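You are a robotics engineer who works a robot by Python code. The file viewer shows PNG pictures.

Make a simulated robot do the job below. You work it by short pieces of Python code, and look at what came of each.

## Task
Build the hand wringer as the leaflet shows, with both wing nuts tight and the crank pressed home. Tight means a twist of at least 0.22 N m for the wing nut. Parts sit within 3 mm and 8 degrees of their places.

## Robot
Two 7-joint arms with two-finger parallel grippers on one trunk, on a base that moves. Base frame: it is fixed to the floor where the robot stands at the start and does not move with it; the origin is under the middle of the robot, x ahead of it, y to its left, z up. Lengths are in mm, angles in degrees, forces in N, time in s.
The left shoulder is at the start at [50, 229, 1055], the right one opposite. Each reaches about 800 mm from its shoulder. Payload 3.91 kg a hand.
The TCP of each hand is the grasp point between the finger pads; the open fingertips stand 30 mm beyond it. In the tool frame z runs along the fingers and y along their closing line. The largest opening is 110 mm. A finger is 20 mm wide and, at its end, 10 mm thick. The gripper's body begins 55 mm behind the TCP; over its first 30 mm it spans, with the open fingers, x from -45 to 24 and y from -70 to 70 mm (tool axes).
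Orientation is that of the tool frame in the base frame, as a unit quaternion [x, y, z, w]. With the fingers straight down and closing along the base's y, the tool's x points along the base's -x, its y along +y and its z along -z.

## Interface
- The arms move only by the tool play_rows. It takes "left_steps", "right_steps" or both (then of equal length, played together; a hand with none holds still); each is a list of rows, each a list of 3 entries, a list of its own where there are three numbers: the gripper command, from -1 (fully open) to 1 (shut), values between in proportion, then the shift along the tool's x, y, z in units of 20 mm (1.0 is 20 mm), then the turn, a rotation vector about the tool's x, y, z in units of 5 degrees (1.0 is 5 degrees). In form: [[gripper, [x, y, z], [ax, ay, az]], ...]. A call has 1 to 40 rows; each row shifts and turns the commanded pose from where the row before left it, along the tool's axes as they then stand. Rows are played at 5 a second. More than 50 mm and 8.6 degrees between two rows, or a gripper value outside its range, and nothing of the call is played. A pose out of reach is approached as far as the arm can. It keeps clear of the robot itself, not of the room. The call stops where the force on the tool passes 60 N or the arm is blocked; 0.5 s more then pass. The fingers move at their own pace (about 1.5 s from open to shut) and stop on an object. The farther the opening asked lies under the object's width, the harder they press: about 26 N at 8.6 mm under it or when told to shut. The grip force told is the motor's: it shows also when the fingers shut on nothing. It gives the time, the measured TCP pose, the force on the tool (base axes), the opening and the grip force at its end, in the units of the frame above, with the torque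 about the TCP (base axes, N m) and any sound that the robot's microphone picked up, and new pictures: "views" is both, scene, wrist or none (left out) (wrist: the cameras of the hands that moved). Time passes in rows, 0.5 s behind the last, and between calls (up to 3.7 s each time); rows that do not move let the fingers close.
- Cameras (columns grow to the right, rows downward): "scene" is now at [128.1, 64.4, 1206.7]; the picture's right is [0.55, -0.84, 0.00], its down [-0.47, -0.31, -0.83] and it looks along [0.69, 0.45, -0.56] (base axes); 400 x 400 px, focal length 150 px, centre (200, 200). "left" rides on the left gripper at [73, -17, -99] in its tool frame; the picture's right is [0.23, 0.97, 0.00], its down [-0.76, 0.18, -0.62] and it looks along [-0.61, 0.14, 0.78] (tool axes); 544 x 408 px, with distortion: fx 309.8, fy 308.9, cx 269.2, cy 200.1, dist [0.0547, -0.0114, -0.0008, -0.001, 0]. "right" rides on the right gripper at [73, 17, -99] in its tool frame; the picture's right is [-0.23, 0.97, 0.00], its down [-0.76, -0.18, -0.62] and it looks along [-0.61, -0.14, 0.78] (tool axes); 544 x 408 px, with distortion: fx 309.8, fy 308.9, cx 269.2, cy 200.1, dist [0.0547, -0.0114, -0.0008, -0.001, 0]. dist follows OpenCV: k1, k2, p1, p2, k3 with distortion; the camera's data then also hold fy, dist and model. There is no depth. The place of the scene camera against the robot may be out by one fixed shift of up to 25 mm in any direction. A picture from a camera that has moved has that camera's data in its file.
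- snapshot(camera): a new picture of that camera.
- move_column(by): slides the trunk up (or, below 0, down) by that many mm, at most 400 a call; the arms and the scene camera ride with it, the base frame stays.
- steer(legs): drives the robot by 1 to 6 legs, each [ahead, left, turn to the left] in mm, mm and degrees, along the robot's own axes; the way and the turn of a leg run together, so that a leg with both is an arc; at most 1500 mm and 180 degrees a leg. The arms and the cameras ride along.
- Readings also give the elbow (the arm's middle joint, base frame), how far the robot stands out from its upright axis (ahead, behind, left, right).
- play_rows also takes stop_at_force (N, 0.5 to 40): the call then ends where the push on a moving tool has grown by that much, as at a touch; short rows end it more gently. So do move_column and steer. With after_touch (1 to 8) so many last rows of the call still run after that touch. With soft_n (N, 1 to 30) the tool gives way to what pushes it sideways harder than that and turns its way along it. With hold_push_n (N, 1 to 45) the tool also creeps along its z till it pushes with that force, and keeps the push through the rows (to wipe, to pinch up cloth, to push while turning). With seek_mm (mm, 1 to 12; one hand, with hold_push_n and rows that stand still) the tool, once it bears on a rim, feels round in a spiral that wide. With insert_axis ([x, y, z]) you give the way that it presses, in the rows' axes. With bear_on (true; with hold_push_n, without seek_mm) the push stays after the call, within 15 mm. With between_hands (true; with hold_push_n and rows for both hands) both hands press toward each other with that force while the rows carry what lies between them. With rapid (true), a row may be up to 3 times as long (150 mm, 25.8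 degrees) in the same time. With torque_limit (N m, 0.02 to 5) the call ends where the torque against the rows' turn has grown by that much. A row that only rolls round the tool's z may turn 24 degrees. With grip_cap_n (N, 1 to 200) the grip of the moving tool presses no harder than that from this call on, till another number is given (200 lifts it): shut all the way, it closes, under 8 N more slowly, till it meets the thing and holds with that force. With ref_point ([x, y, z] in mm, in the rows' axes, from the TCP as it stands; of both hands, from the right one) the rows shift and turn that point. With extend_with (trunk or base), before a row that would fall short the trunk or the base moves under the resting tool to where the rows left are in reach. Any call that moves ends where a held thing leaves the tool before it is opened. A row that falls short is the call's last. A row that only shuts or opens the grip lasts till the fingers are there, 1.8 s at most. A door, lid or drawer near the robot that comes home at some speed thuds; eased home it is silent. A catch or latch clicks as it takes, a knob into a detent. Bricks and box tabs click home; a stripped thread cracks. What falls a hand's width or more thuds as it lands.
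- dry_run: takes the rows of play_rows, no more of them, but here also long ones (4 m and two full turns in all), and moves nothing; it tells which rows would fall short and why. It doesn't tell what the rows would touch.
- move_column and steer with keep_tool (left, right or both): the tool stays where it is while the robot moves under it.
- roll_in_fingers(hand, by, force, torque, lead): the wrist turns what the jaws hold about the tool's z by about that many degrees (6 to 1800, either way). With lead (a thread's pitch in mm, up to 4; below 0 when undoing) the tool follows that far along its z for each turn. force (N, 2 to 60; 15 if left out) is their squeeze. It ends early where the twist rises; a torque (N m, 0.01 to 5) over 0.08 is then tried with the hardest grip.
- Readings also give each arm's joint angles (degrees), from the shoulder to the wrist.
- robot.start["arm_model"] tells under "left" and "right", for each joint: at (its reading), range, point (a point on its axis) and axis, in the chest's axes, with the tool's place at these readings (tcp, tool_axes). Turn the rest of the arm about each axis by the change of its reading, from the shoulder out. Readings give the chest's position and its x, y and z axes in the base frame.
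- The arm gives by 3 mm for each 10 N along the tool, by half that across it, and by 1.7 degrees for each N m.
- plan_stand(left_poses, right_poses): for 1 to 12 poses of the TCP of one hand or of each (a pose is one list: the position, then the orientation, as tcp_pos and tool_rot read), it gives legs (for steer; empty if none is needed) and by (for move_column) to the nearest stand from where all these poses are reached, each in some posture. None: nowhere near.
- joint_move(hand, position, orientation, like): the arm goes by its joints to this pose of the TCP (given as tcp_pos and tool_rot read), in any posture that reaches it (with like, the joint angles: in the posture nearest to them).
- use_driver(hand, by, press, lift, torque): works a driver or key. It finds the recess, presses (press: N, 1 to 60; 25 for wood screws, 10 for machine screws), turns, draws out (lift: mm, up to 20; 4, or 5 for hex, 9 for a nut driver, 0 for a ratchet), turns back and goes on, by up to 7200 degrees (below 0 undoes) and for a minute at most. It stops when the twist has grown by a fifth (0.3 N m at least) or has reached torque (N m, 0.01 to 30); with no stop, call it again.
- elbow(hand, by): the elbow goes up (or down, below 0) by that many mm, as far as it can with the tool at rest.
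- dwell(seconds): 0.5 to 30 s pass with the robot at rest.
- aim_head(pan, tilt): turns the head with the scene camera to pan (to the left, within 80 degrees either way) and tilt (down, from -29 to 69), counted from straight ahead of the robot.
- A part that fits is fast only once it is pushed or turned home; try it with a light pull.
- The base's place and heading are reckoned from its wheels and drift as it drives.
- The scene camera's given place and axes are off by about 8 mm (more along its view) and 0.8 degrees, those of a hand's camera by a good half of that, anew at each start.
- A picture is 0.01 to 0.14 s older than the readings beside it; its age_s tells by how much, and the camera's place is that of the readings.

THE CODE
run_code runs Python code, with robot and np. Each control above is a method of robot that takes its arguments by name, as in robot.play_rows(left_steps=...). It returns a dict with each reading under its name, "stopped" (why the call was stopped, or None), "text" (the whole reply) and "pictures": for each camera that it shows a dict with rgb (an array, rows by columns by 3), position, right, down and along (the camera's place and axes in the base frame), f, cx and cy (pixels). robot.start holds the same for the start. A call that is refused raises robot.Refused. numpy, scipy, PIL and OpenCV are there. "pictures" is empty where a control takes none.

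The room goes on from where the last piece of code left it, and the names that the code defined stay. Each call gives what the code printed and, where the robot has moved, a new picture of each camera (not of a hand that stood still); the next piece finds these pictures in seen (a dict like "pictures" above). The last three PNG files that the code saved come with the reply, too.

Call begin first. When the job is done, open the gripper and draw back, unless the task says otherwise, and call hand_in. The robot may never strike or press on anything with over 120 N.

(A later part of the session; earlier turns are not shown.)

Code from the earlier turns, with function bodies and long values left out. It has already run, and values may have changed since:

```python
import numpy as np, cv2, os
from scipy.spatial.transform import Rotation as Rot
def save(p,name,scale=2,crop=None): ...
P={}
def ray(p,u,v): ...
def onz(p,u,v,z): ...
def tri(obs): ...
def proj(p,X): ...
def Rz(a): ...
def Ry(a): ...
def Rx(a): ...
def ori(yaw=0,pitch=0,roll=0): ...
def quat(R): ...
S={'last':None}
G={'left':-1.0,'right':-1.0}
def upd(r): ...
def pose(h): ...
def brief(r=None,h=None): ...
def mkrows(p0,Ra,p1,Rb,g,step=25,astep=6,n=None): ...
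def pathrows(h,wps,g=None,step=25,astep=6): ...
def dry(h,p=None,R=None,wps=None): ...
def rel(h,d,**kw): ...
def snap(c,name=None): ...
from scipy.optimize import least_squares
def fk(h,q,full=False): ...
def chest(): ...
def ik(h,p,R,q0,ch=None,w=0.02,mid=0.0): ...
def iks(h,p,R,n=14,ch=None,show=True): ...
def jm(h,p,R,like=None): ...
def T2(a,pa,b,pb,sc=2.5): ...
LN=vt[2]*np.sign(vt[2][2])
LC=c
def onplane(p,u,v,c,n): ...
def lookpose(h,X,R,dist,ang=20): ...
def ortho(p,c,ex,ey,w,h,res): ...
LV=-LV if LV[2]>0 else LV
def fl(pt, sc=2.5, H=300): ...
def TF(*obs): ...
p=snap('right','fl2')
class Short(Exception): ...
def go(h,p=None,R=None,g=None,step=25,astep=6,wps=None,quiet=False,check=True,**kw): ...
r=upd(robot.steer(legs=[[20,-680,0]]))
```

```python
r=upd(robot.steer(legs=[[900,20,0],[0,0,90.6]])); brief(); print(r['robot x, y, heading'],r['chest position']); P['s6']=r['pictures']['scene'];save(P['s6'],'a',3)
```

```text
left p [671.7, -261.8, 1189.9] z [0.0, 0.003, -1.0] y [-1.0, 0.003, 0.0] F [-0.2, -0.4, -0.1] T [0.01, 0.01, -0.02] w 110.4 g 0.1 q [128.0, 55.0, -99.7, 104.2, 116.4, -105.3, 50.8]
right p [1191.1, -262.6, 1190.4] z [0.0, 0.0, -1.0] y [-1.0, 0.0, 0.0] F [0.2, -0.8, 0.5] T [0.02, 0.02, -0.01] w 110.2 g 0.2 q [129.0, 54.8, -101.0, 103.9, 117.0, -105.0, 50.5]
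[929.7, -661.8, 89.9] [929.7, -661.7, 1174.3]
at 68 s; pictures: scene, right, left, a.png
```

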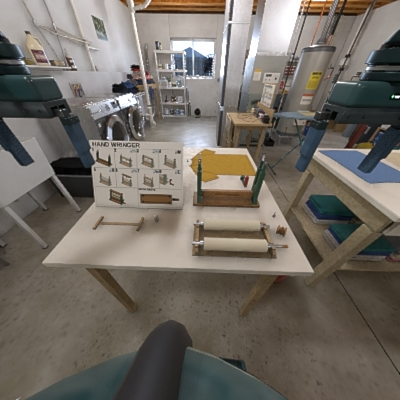

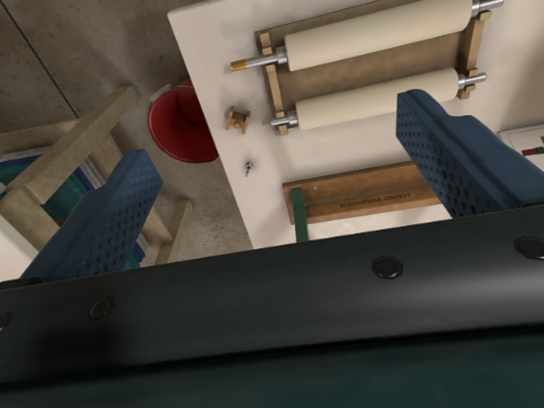

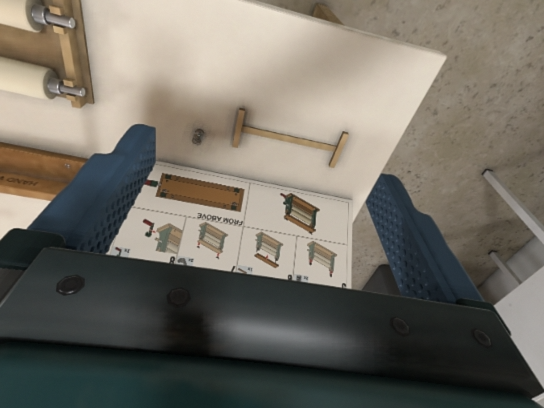

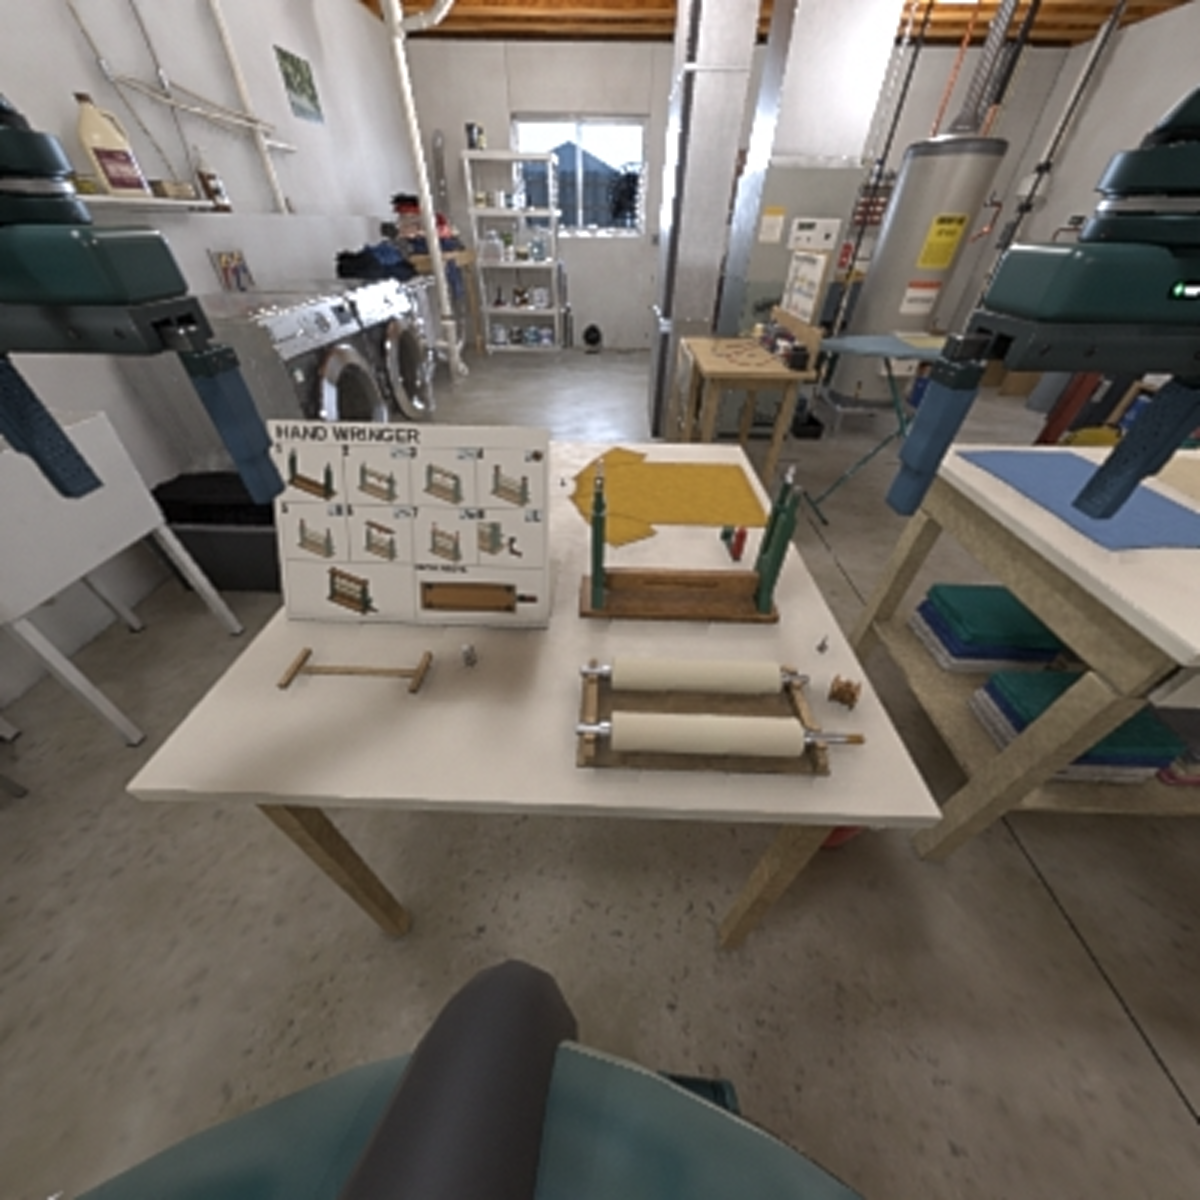

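```python
print(S['last']['head pan, tilt'])
go('right',wps=[([1330,-400,1150],ori(150,10)),([1400,-480,1050],ori(180,30))])
p=snap('right','body'); save(p['rgb'][::-1,::-1],'a',2)
im=ortho(p,[930,-500,700],[0,1,0],[0,0,-1],900,1100,1.25)
for z in range(200,1200,100):
    v=int((700+550-z)/1.25); cv2.line(im,(0,v),(720,v),(255,255,0),1); cv2.putText(im,str(z),(2,v-2),0,0.4,(255,255,0))
for y in range(-900,-50,100):
    u=int((y+950)/1.25); cv2.line(im,(u,0),(u,880),(255,255,0),1); cv2.putText(im,str(y),(u+2,12),0,0.4,(255,255,0))
save(im,'b',1)
```

```text
[0.0, 39.9]
right p [1399.9, -480.0, 1050.1] z [-0.499, 0.002, -0.867] y [-0.006, -1.0, 0.002] F [0.0, -0.6, -0.1] T [0.0, 0.0, 0.05] w 110.2 g 0.1 q [99.6, 123.4, -86.7, 114.6, 120.6, -105.3, -91.3]
  > right joints allow a turn about the tool's z of: [300.0, -80.0]
at 72 s; pictures: scene, right, a.png, b.png
```

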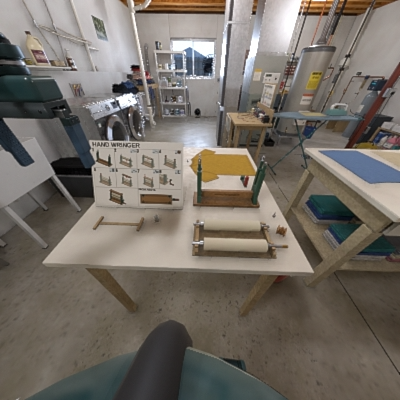

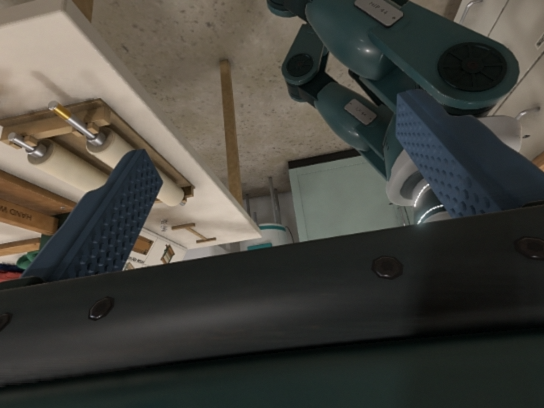

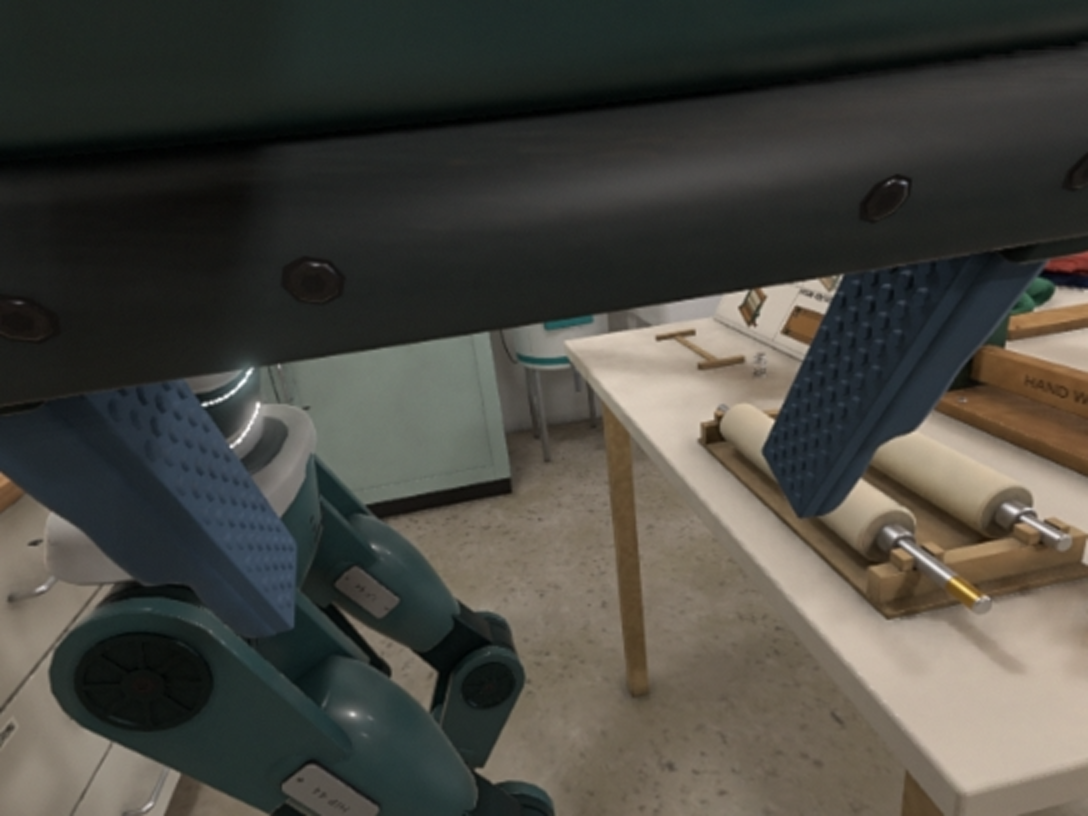

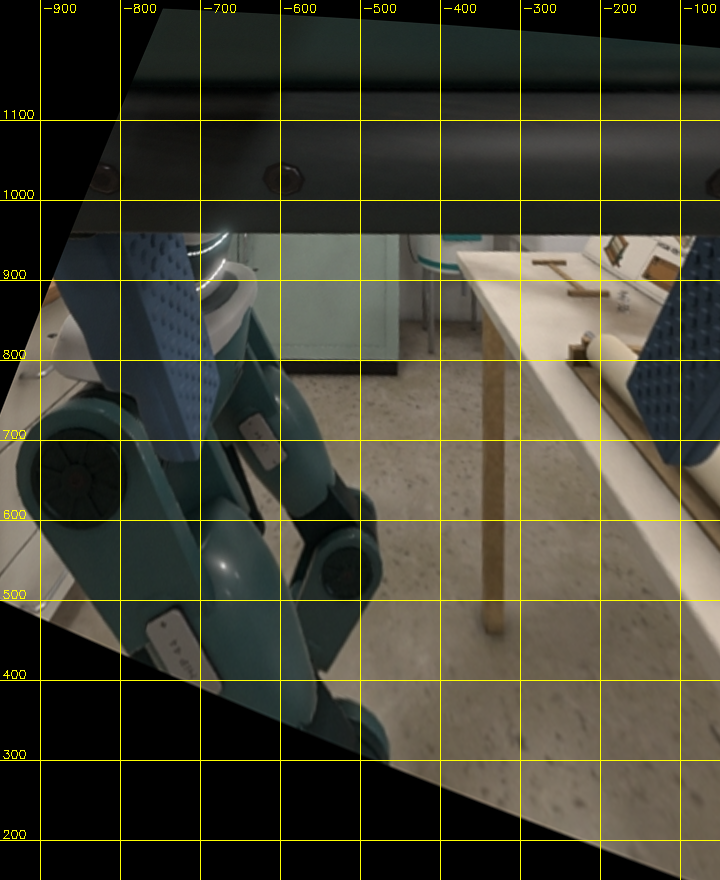

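```python
go('right',wps=[([1330,-400,1150],ori(150,10)),([1190,-300,1190],ori(90,0))])
go('left',[700,-300,1190],ori(90,0))
r=upd(robot.steer(legs=[[170,-70,0]])); brief(); print(r['robot x, y, heading'],r['chest position']); P['s7']=r['pictures']['scene'];save(P['s7'],'a',3)
```

```text
right p [1190.5, -302.0, 1189.3] z [-0.001, -0.001, -1.0] y [-1.0, -0.003, 0.001] F [-0.3, -0.3, 0.8] T [-0.03, 0.01, 0.01] w 110.2 g 0.1 q [119.9, 59.3, -85.8, 112.2, 116.8, -110.9, 58.2]
  > right joints allow a turn about the tool's z of: [120.0, -230.0]
left p [699.8, -300.5, 1189.8] z [-0.003, 0.006, -1.0] y [-1.0, 0.003, 0.003] F [-0.8, -0.6, 1.0] T [-0.01, 0.0, -0.01] w 110.4 g 0.1 q [129.4, 55.2, -97.5, 112.8, 120.3, -104.0, 59.8]
  > left joints allow a turn about the tool's z of: [230.0, -120.0]
left p [770.7, -128.5, 1188.9] z [0.0, -0.003, -1.0] y [-1.0, -0.006, 0.0] F [0.1, 0.3, 0.5] T [-0.01, -0.02, 0.02] w 110.4 g 0.0 q [129.3, 55.0, -97.6, 112.3, 120.6, -104.2, 60.1]
right p [1259.4, -130.1, 1189.2] z [0.0, -0.003, -1.0] y [-1.0, -0.003, 0.0] F [-0.3, 0.7, -0.1] T [0.03, 0.0, 0.03] w 110.2 g 0.0 q [119.9, 59.1, -85.8, 112.1, 116.8, -110.9, 58.3]
[1005.8, -491.2, 90.0] [1001.0, -491.2, 1175.7]
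at 79 s; pictures: scene, right, left, a.png
```

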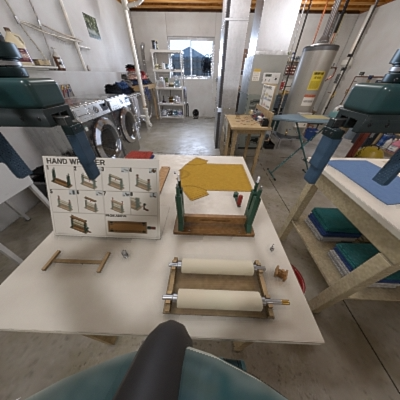

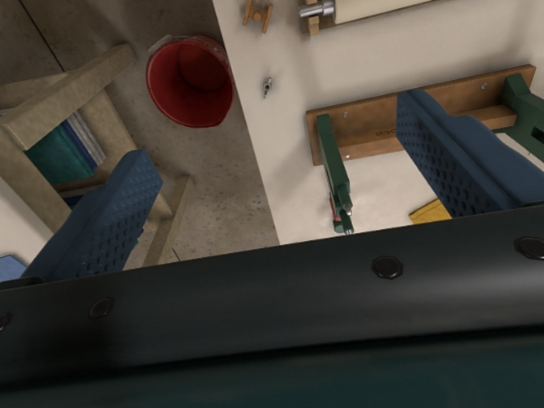

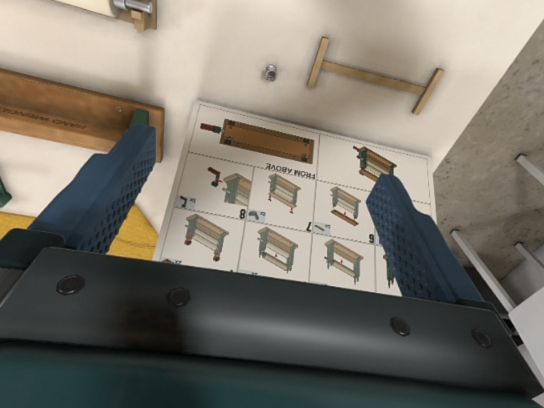

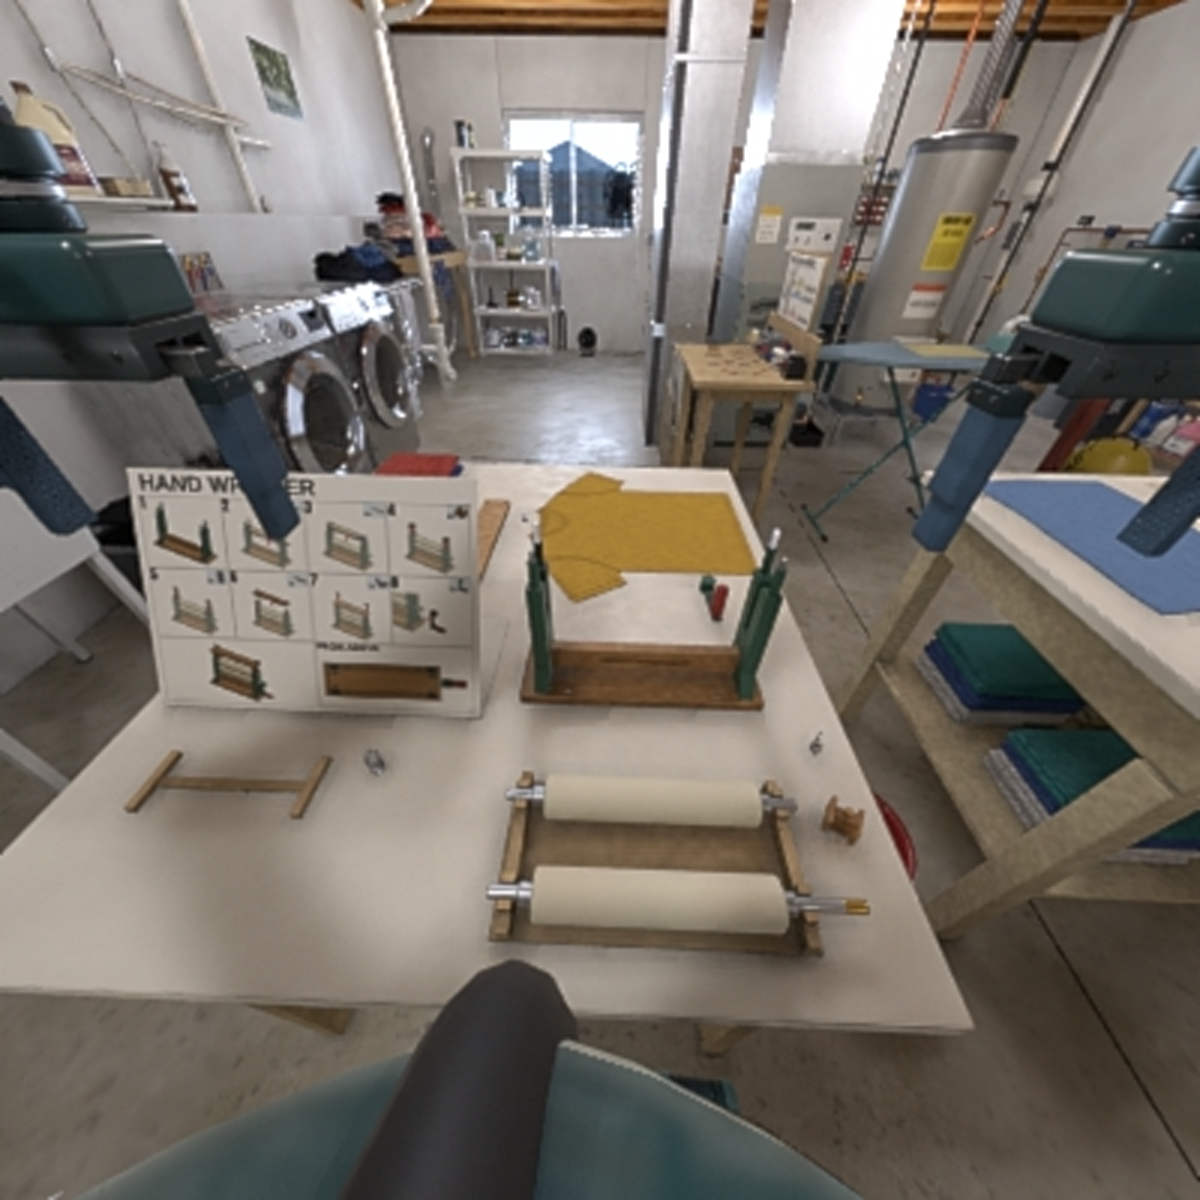

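```python
CAL={'left':[],'right':[]}
def onlf(X):
    X=np.array(X,float);return X-LN*((X-LC)@LN)
views=[([740,60,940],ori(90,25),330),([740,60,940],ori(90,50),300),([720,60,940],ori(125,35),310),([720,60,940],ori(90,35,40),300),
       ([700,60,940],ori(60,35),310),([700,60,940],ori(90,35,-40),300),([740,40,900],ori(90,0),300),([700,70,950],ori(100,65),280)]
for X,R,d in views:
    pp=lookpose('left',onlf(X),R,d)
    clr=min((pp+R@[0,sy*65,30]-LC)@LN for sy in(-1,1))
    q,e,m=ik('left',pp,R,S['last']['left_joint angles'])
    print(pp,'clr %.0f'%clr,q.round(0),'%.1f %.0f'%(e,m))
```

```text
[ 762.76  -60.46 1110.83] clr 170 [ 121.   62. -103.  125.   88.  -82.   63.] 0.0 19
[ 759.14  -93.9  1032.2 ] clr 153 [ 120.   70. -125.  143.   44.  -67.   84.] 23.8 1
[ 814.39  -36.21 1075.4 ] clr 100 [ 115.   39. -107.  121.   75.  -94.  114.] 0.0 21
[ 716.11  -68.83 1066.51] clr 135 [ 118.   77. -109.  135.   70.  -73.   21.] 0.0 9
[ 649.87  -64.52 1075.45] clr 127 [ 119.   90. -108.  121.   95.  -65.    1.] 0.0 23
[ 733.21  -48.73 1080.69] clr 126 [ 115.   71. -104.  130.   71.  -75.  103.] 0.0 14
[ 759.16   11.15 1080.85] clr 103 [ 113.   44. -106.   89.  106.  -91.   43.] 0.0 24
[743.64 -80.88 998.45] clr 116 [ 100.   62. -130.  143.    2.  -86.  112.] 17.7 1
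at 79 s; pictures: none, as the robot has not moved
```

```python
views=[([740,60,940],ori(90,25),330),([720,60,940],ori(125,35),310),([720,60,940],ori(90,35,40),300),
       ([700,60,940],ori(60,35),310),([700,60,940],ori(90,35,-40),300),([740,40,900],ori(90,0),300),([700,90,980],ori(90,45),270),([690,40,900],ori(55,10),290),([700,40,900],ori(130,10),290)]
for X,R,d in views:
    pp=lookpose('left',onlf(X),R,d)
    try: go('left',pp,R,quiet=True)
    except Short as e: print('skip',e); continue
    CAL['left'].append(snap('left'))
print(len(CAL['left']))
def sheet(ims,nc,name,sc=1):
    ims=[i['rgb'] if isinstance(i,dict) else i for i in ims]
    while len(ims)%nc: ims.append(np.zeros_like(ims[0]))
    save(np.vstack([np.hstack(ims[i:i+nc]) for i in range(0,len(ims),nc)]),name,sc)
sheet([p['rgb'][:300] for p in CAL['left']],3,'a')
sheet([ortho(p,LC,[1,0,0],LV,500,400,1.0) for p in CAL['left']],3,'b')
```

```text
9
at 99 s; pictures: scene, left, a.png, b.png
```

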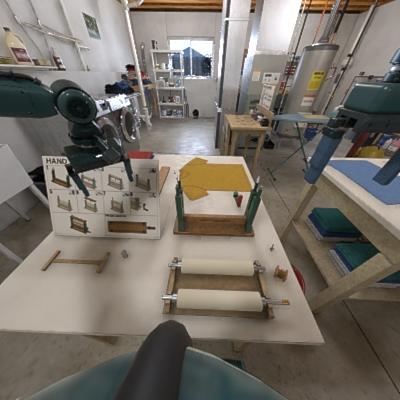

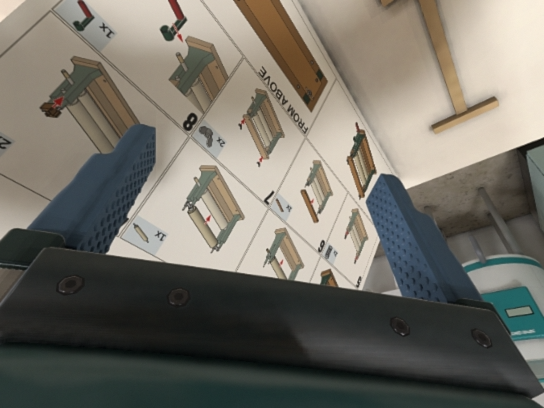

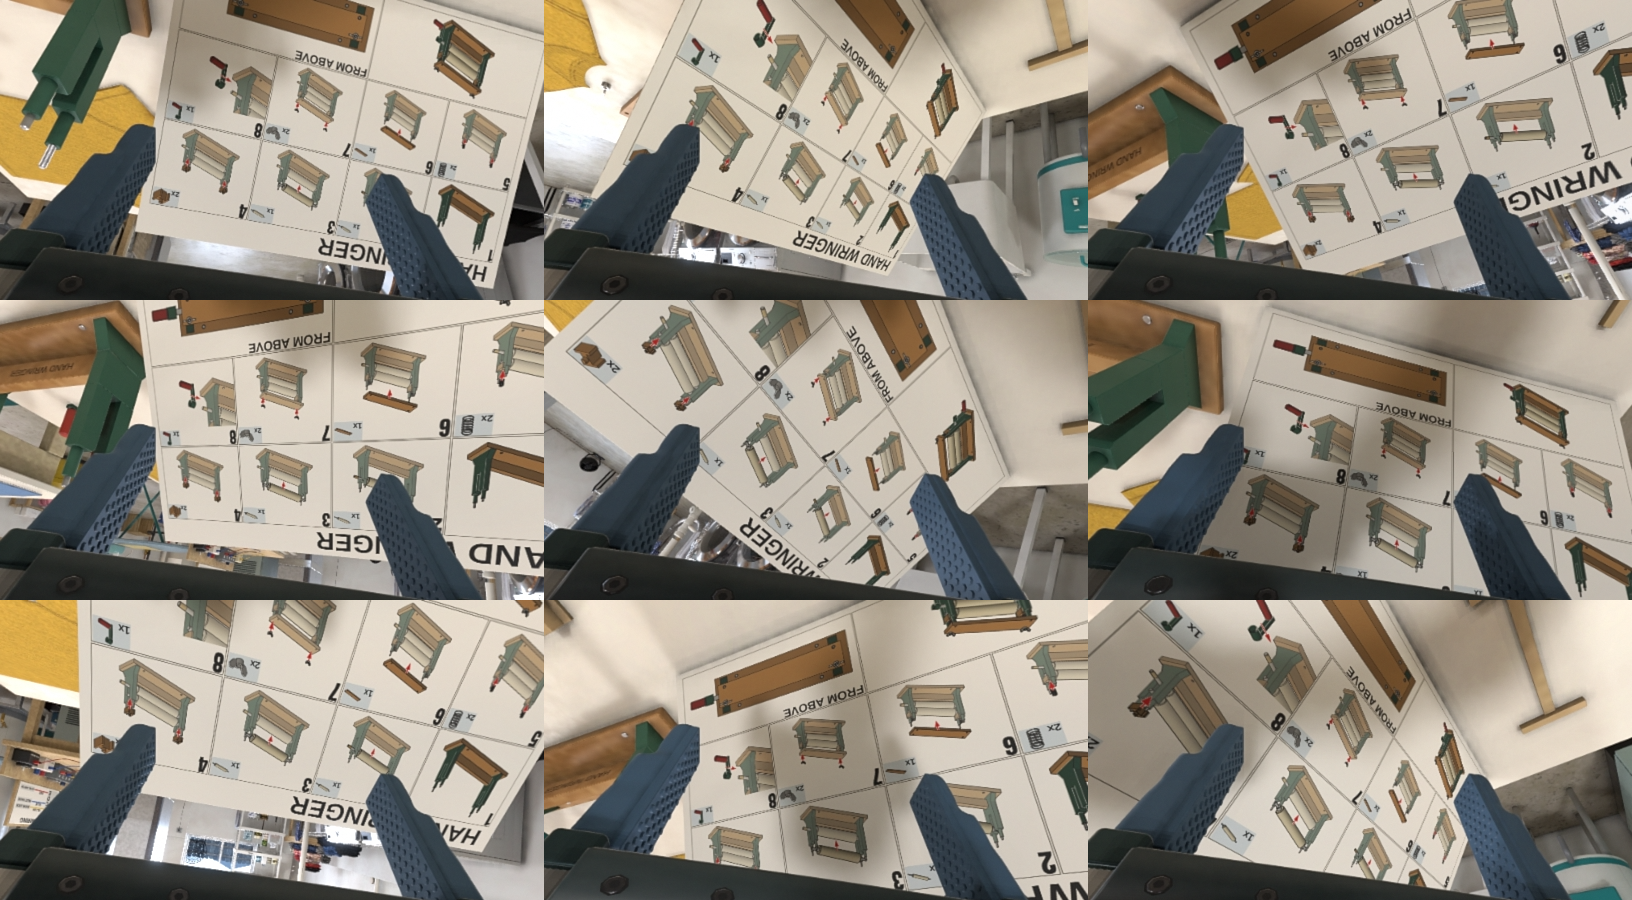

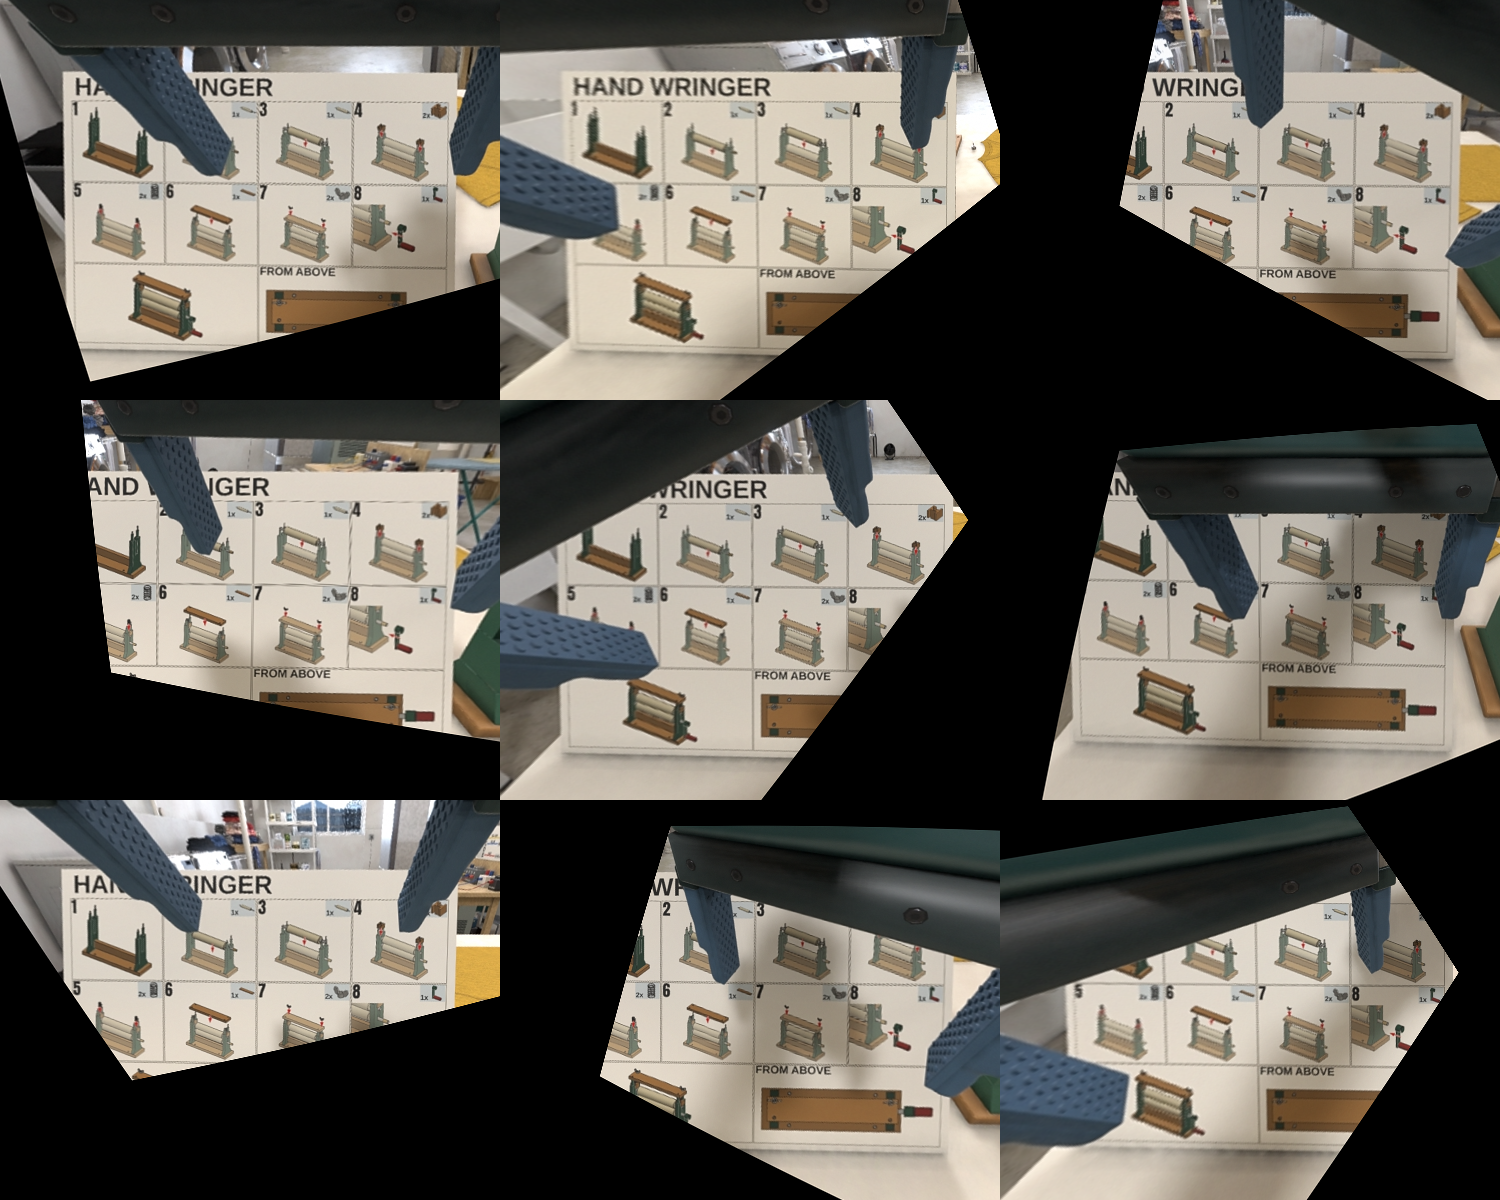

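```python
MASK={}
m=np.full((408,544),255,np.uint8)
for poly in ([(0,222),(30,220),(90,150),(130,118),(162,120),(162,170),(115,250),(400,290),(360,205),(380,168),(405,172),(440,215),(490,295),(544,330),(544,408),(0,408)],):
    cv2.fillPoly(m,[np.array(poly,np.int32)],0)
MASK['left']=m
m=np.full((408,544),255,np.uint8)
cv2.fillPoly(m,[np.array([(0,275),(20,272),(80,190),(125,145),(150,143),(168,180),(130,262),(445,213),(392,140),(392,88),(425,82),(450,108),(480,112),(544,170),(544,408),(0,408)],np.int32)],0)
MASK['right']=m
def corr(p,d):
    B=np.stack([p['right'],p['down'],p['along']],1); u,_,vt=np.linalg.svd(B);B=u@vt
    q=dict(p); q['position']=np.array(p['position'])+B@d[:3]; B2=B@Rot.from_rotvec(np.radians(d[3:6])).as_matrix()
    q['right'],q['down'],q['along']=B2.T; return q
def tracks(pics,hs,c,ex,ey,res=0.6,W=420,H=330,win=14,srch=22,maxn=70):
    n=np.cross(ex,ey); O=[];M=[]
    for p,h in zip(pics,hs):
        g=cv2.cvtColor(ortho(p,c,ex,ey,W,H,res),cv2.COLOR_RGB2GRAY).astype(np.float32)
        g=np.log(g+20);g=cv2.GaussianBlur(g,(0,0),1.2)-cv2.GaussianBlur(g,(0,0),8);O.append(g)
        q=dict(p);q['rgb']=MASK[h];M.append(cv2.erode((ortho(q,c,ex,ey,W,H,res)>250).astype(np.uint8),np.ones((2*win+3,2*win+3)),borderValue=0,borderType=cv2.BORDER_CONSTANT))
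    T=[];taken=np.ones_like(M[0]);b=int(22/res);taken[:b]=0;taken[-b:]=0;taken[:,:b]=0;taken[:,-b:]=0
    for k in range(len(pics)):
        cs=cv2.goodFeaturesToTrack(O[k],maxn,0.08,22,mask=M[k]*taken,blockSize=9)
        if cs is None: continue
        for u,v in cs[:,0].astype(int):
            t=O[k][v-win:v+win+1,u-win:u+win+1]; ob={k:(u,v)}
            for j in range(len(pics)):
                if j==k: continue
                x0,y0=max(0,u-win-srch),max(0,v-win-srch)
                s=cv2.matchTemplate(O[j][y0:v+win+srch+1,x0:u+win+srch+1],t,cv2.TM_CCOEFF_NORMED)
                iy,ix=np.unravel_index(s.argmax(),s.shape)
                if s.max()<0.85 or iy in(0,s.shape[0]-1) or ix in(0,s.shape[1]-1): continue
                dx=.5*(s[iy,ix-1]-s[iy,ix+1])/(s[iy,ix-1]-2*s[iy,ix]+s[iy,ix+1]);dy=.5*(s[iy-1,ix]-s[iy+1,ix])/(s[iy-1,ix]-2*s[iy,ix]+s[iy+1,ix])
                uu,vv=x0+ix+win+dx,y0+iy+win+dy
                if M[j][int(vv),int(uu)]: ob[j]=(uu,vv)
            if len(ob)>=4:
                cv2.circle(taken,(int(u),int(v)),18,0,-1)
                XX={j:np.array(c)+((a+.5)*res-W/2)*np.array(ex)+((b_+.5)*res-H/2)*np.array(ey) for j,(a,b_) in ob.items()}
                T.append({j:proj(pics[j],X)[0] for j,X in XX.items()})
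    return T
def ba(pics,hs,T,D0,c,n,ex,pv=None):
    # unknown: mount deltas per hand, plane; points = mean of the ray hits
    hands=sorted(set(hs)); ob=[(i,j,uv) for i,t in enumerate(T) for j,uv in t.items()]
    I=np.array([o[0] for o in ob]);J=np.array([o[1] for o in ob])
    dc=[]
    for i,j,uv in ob:
        p=pics[j];K=np.array([[p['f'],0,p['cx']],[0,p['fy'],p['cy']],[0,0,1]])
        dc.append(np.r_[cv2.undistortPoints(np.array([[uv]],float),K,np.array(p['dist'],float))[0,0],1])
    dc=np.array(dc); ey=np.cross(n,ex); nh=len(hands)
    def model(x):
        D={h:x[6*k:6*k+6] for k,h in enumerate(hands)};pl=x[6*nh:6*nh+3]
        nn=n+np.radians(pl[1])*np.array(ex)+np.radians(pl[2])*ey;nn/=np.linalg.norm(nn);cc=c+pl[0]*n
        Q=[corr(p,D[h]) for p,h in zip(pics,hs)]
        if pv: Q=[corr(q,x[6*nh+3+6*k:6*nh+9+6*k]) for k,q in enumerate(Q)]
        B=np.array([np.stack([q['right'],q['down'],q['along']],1) for q in Q])[J];o=np.array([q['position'] for q in Q])[J]
        d=np.einsum('nij,nj->ni',B,dc);X=o+d*(((cc-o)@nn)/(d@nn))[:,None]
        Xm=np.stack([np.bincount(I,X[:,a])/np.bincount(I) for a in range(3)],1)
        Y=np.einsum('nij,ni->nj',B,Xm[I]-o)
        return (Y[:,:2]/Y[:,2:]-dc[:,:2])*310,D,cc,nn,Xm
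    def f(x):
        r=model(x)[0].ravel()
        if pv: r=np.r_[r,(x[6*nh+3:].reshape(-1,6)/np.array([pv[0]]*3+[pv[1]]*3)).ravel()*0.5]
        return r
    x0=np.r_[np.concatenate([D0[h] for h in hands]),0,0,0,np.zeros(6*len(pics) if pv else 0)]
    s=least_squares(f,x0,loss='soft_l1',f_scale=0.7)
    r,D,cc,nn,Xm=model(s.x);e=np.linalg.norm(r,axis=1)
    sd=np.sqrt(np.diag(np.linalg.inv(s.jac.T@s.jac)))*0.4
    print('obs',len(e),'median px %.2f'%np.median(e),'per view',[round(float(np.median(e[J==j])),2) for j in range(len(pics)) if (J==j).any()]);print(D,cc,nn.round(4).tolist());print('sd',sd[:6*nh+3])
    if pv: print(s.x[6*nh+3:].reshape(-1,6))
    return D,cc,nn
DC={'left':np.zeros(6),'right':np.zeros(6)}
pics=CAL['left'];hs=['left']*len(pics);c=LC+[10,0,-15];c=onlf(c);n=LN.copy()
for it in range(3):
    ex=np.array([1,0,0.]);ex-=n*(ex@n);ex/=np.linalg.norm(ex);ey=-np.cross(n,ex)
    T=tracks([corr(p,DC[h]) for p,h in zip(pics,hs)],hs,c,ex,ey)
    D,c,n=ba(pics,hs,T,DC,c,n,ex);DC.update(D)
ba(pics,hs,T,DC,c,n,ex,pv=(0.5,0.1))
```

```text
obs 943 median px 0.65 per view [0.68, 0.86, 0.6, 0.72, 0.52, 0.26, 1.52, 0.54, 1.24]
{'left': array([ -1.85,  -4.38, -13.72,  -0.11,  -0.11,   0.51])} [660.94  76.57 942.93] [-0.0263, -0.8653, 0.5005]
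sd [0.19 0.15 0.18 0.03 0.03 0.03 0.07 0.04 0.04]
obs 957 median px 0.69 per view [0.73, 0.84, 0.6, 0.75, 0.52, 0.27, 1.54, 0.58, 1.18]
{'left': array([ -1.87,  -4.33, -13.85,  -0.1 ,  -0.12,   0.52])} [660.94  76.59 942.93] [-0.026, -0.8649, 0.5013]
sd [0.18 0.15 0.18 0.03 0.03 0.03 0.07 0.04 0.04]
obs 957 median px 0.68 per view [0.72, 0.82, 0.6, 0.73, 0.51, 0.26, 1.56, 0.58, 1.2]
{'left': array([ -2.02,  -4.36, -13.89,  -0.11,  -0.09,   0.53])} [660.94  76.6  942.92] [-0.026, -0.8648, 0.5014]
sd [0.18 0.14 0.18 0.03 0.03 0.03 0.07 0.04 0.04]
obs 957 median px 0.07 per view [0.07, 0.07, 0.07, 0.07, 0.08, 0.07, 0.12, 0.08, 0.07]
{'left': array([-0.92, -4.24, -9.46, -0.07,  0.01,  0.17])} [660.91  75.66 943.46] [-0.0197, -0.8652, 0.501]
sd [0.56 0.76 1.66 0.08 0.1  0.09 0.64 0.11 0.09]
[[ 0.02  0.16 -2.11 -0.05  0.04  0.05]
 [-0.67 -0.41  0.17 -0.01  0.03 -0.09]
 [ 0.2  -0.16  0.12  0.03  0.06 -0.03]
 [-0.07 -0.17  1.15 -0.01 -0.   -0.06]
 [-0.29 -0.14  0.01 -0.08 -0.12 -0.02]
 [ 0.03  0.52 -0.51  0.02  0.01  0.05]
 [ 0.18  0.34 -1.62  0.21  0.3  -0.08]
 [-0.14 -0.29  0.42  0.08 -0.05  0.03]
 [ 0.86  0.21  0.62 -0.12 -0.19  0.33]]
at 99 s; pictures: none, as the robot has not moved
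```

```python
DC['left']=np.array([-0.92,-4.24,-9.46,-0.07,0.01,0.17])
LC=np.array([660.9,75.7,943.5]);LN=np.array([-0.0197,-0.8652,0.501]);LN/=np.linalg.norm(LN)
LX=np.array([1,0,0.]);LX-=LN*(LX@LN);LX/=np.linalg.norm(LX);LV=-np.cross(LN,LX)
RAW={}
def snap(c,name=None):
    r=robot.snapshot(camera=c); p0=r['pictures'][c]; p0['cam']=c
    p=corr(p0,DC[c]) if c in DC else p0
    p['raw']=p0
    if name: P[name]=p
    return p
for nm,(a,b) in [('a',(95,-58)),('b',(95,25)),('c',(90,105))]:
    X=LC+a*LX+b*LV
    R=ori(90,33);pp=lookpose('left',X,R,195);print(min((pp+R@[0,sy*65,30]-LC)@LN for sy in(-1,1)))
    go('left',pp,R)
    p=snap('left','lg'+nm); save(ortho(p,X,LX,LV,220,120,0.16),nm,1);CAL['left'].append(p['raw'])
```

```text
42.67519995680849
left p [762.4, 62.6, 1068.8] z [0.005, 0.543, -0.84] y [-1.0, 0.009, -0.0] F [0.0, 0.3, -0.3] T [-0.03, -0.01, -0.01] w 110.4 g 0.1 q [121.1, 48.6, -120.8, 104.5, 79.8, -59.2, 58.7]
  > left joints allow a turn about the tool's z of: [230.0, -110.0]
42.67519995680834
left p [763.1, 20.7, 994.9] z [-0.003, 0.542, -0.84] y [-1.0, -0.002, 0.002] F [-0.4, 0.1, 0.3] T [-0.01, 0.01, -0.02] w 110.4 g 0.0 q [112.6, 53.6, -122.2, 115.4, 63.7, -57.6, 71.6]
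  > left joints allow a turn about the tool's z of: [250.0, -110.0]
42.67519995680841
left p [755.9, -16.9, 927.6] z [-0.002, 0.551, -0.834] y [-1.0, -0.003, 0.001] F [-0.3, -0.2, 0.6] T [0.04, 0.0, 0.02] w 110.4 g 0.1 q [100.9, 58.2, -122.2, 121.6, 46.6, -57.0, 80.8]
  > left joints allow a turn about the tool's z of: [260.0, -100.0]
at 104 s; pictures: scene, left, a.png, b.png, c.png
```

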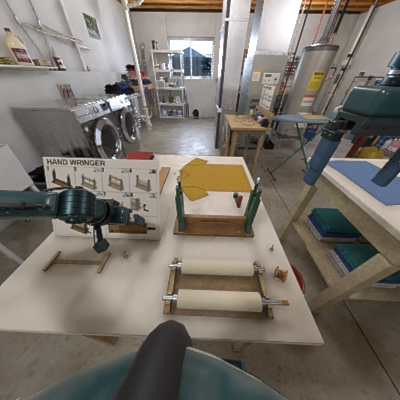

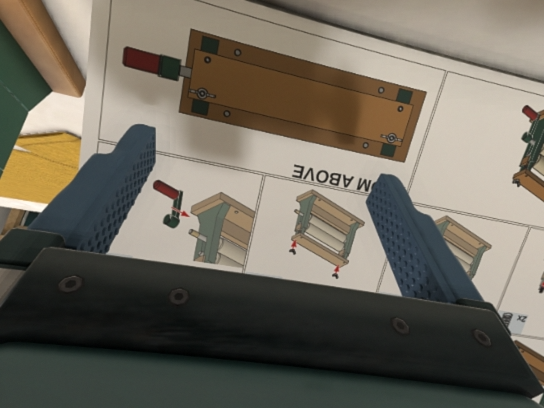

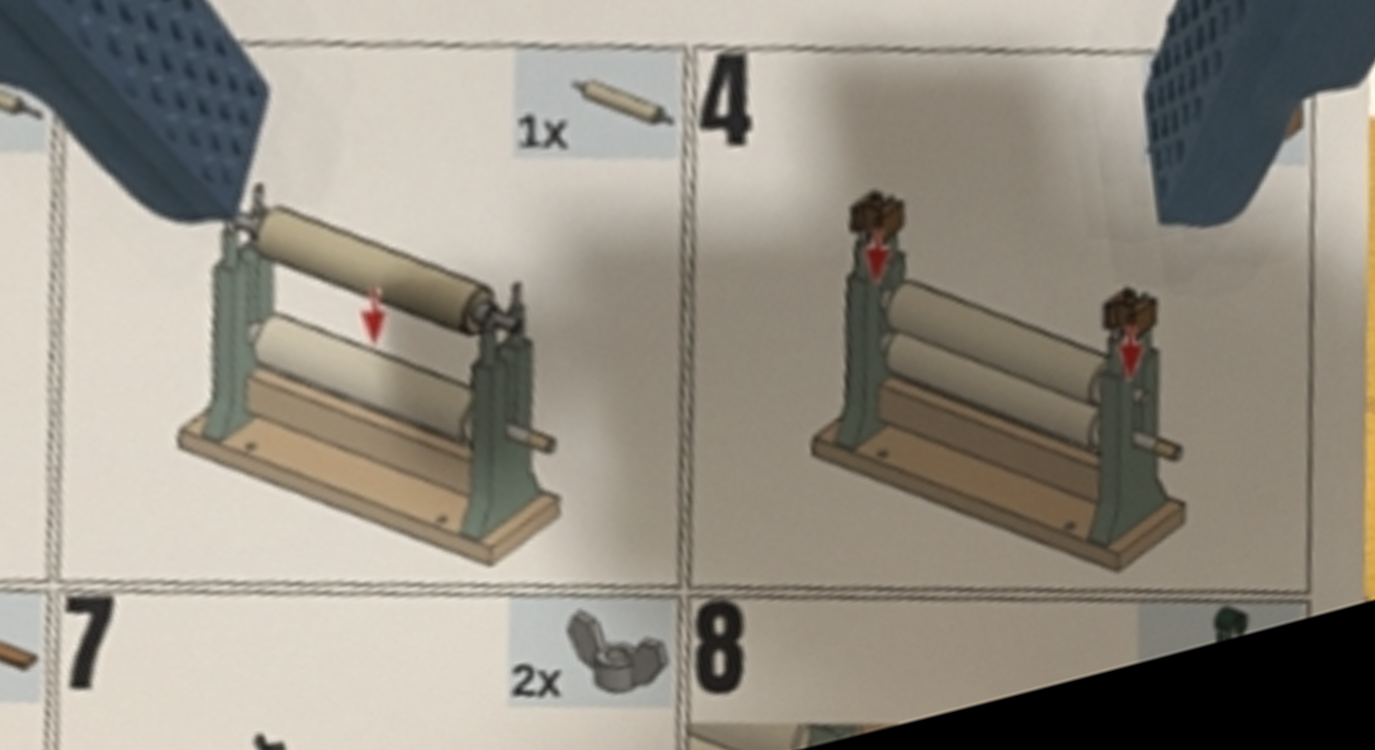

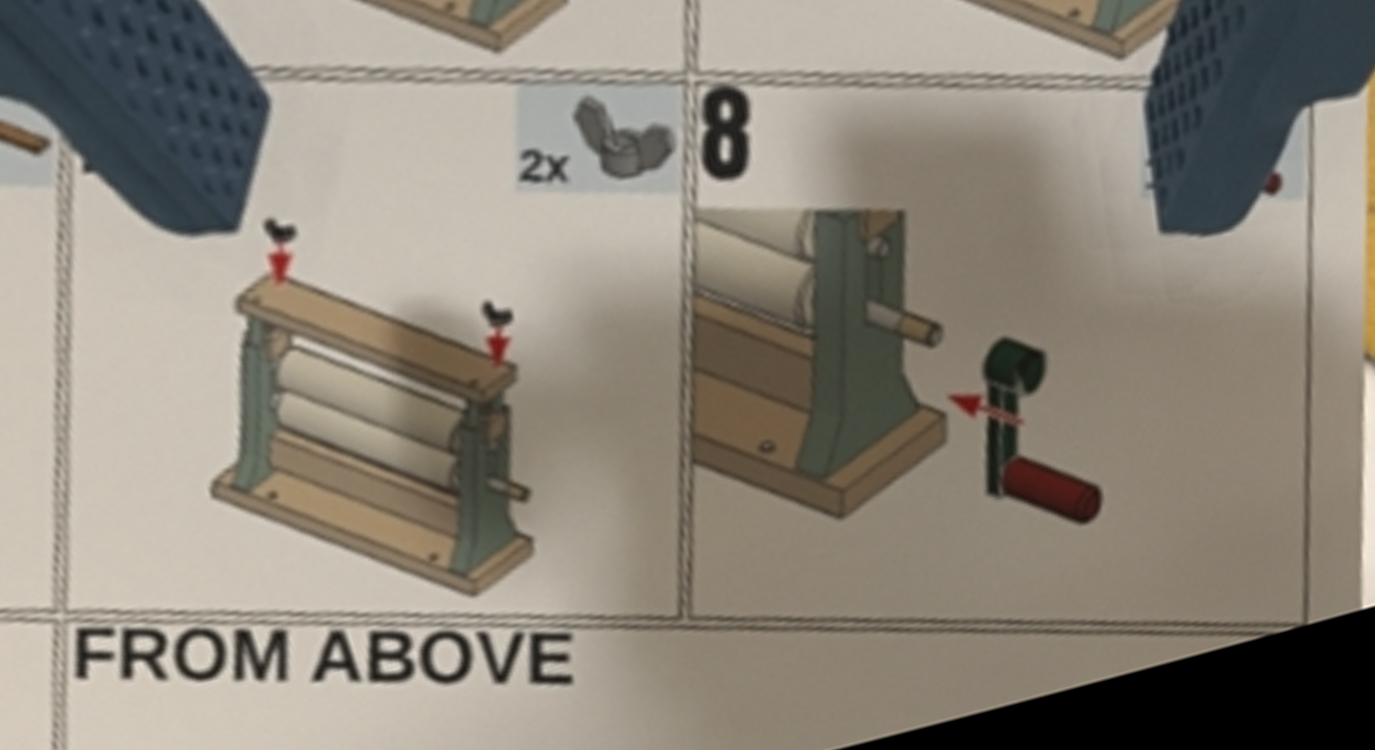

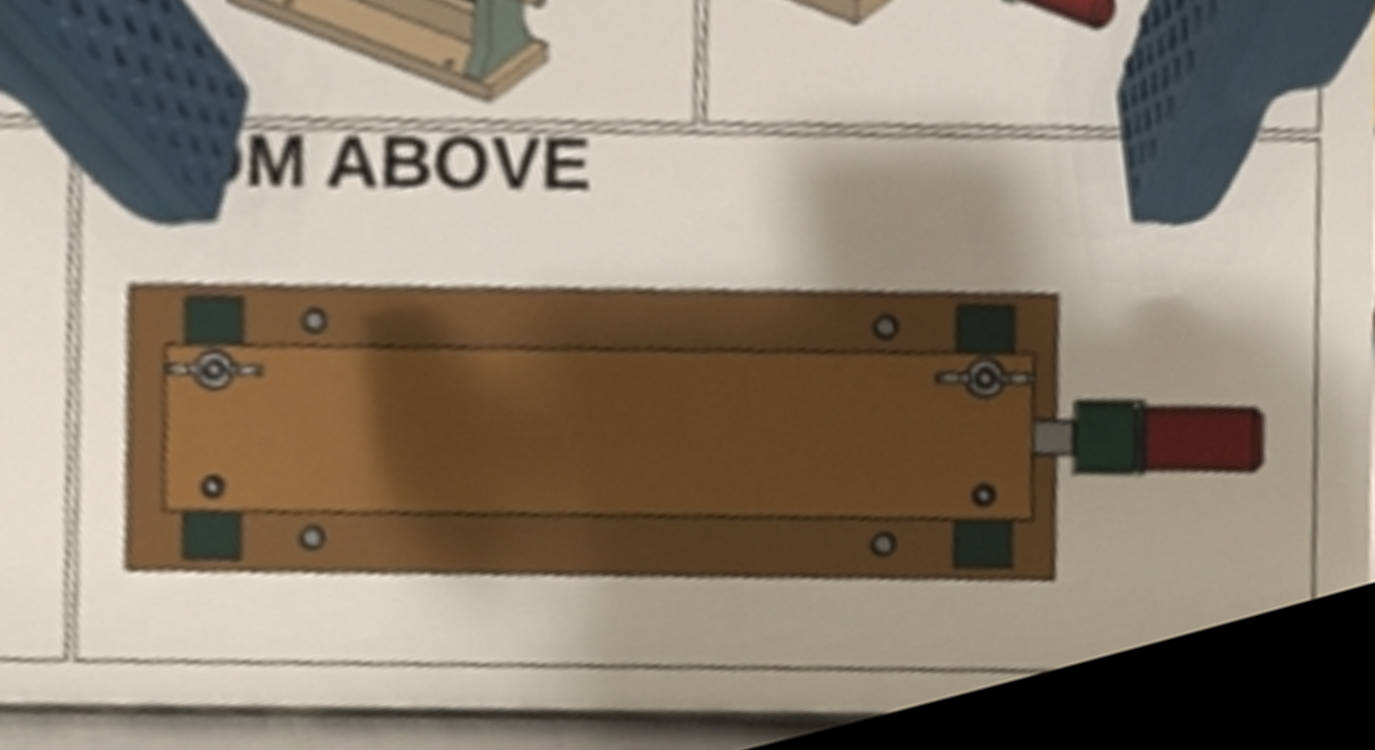

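```python
go('left',wps=[([740,-80,1020],ori(90,20)),([660,-230,1000],ori(90,-5))])
def grip(h,g,n=1,**kw):
    G[h]=g
    r=upd(robot.play_rows(**{h+'_steps':[[float(g),[0,0,0],[0,0,0]]]*n},**kw)); return r
def gw(w): return float(np.clip(1-2*w/110.,-1,1))
FI={'left':[],'right':[]}
for w in (110,80,50,25,0):
    r=grip('left',gw(w),4);p=snap('left');FI['left'].append((r['left_width'],p['raw']));print(w,r['left_width'],r['left_finger_force'])
grip('left',-1,3)
sheet([p['rgb'][80:320] for w,p in FI['left']],2,'a',1.5)
```

```text
left p [661.8, -227.1, 999.6] z [0.004, -0.089, -0.996] y [-1.0, 0.004, -0.004] F [0.2, 0.2, 0.1] T [0.03, 0.01, 0.01] w 110.4 g 0.2 q [117.0, 93.0, -112.7, 137.8, 96.1, -97.3, 45.5]
  > left joints allow a turn about the tool's z of: [210.0, -120.0]
110 110.4 0.1
80 80.2 0.0
50 50.2 0.1
25 25.1 0.0
0 0.1 20.4
at 115 s; pictures: scene, left, a.png
```

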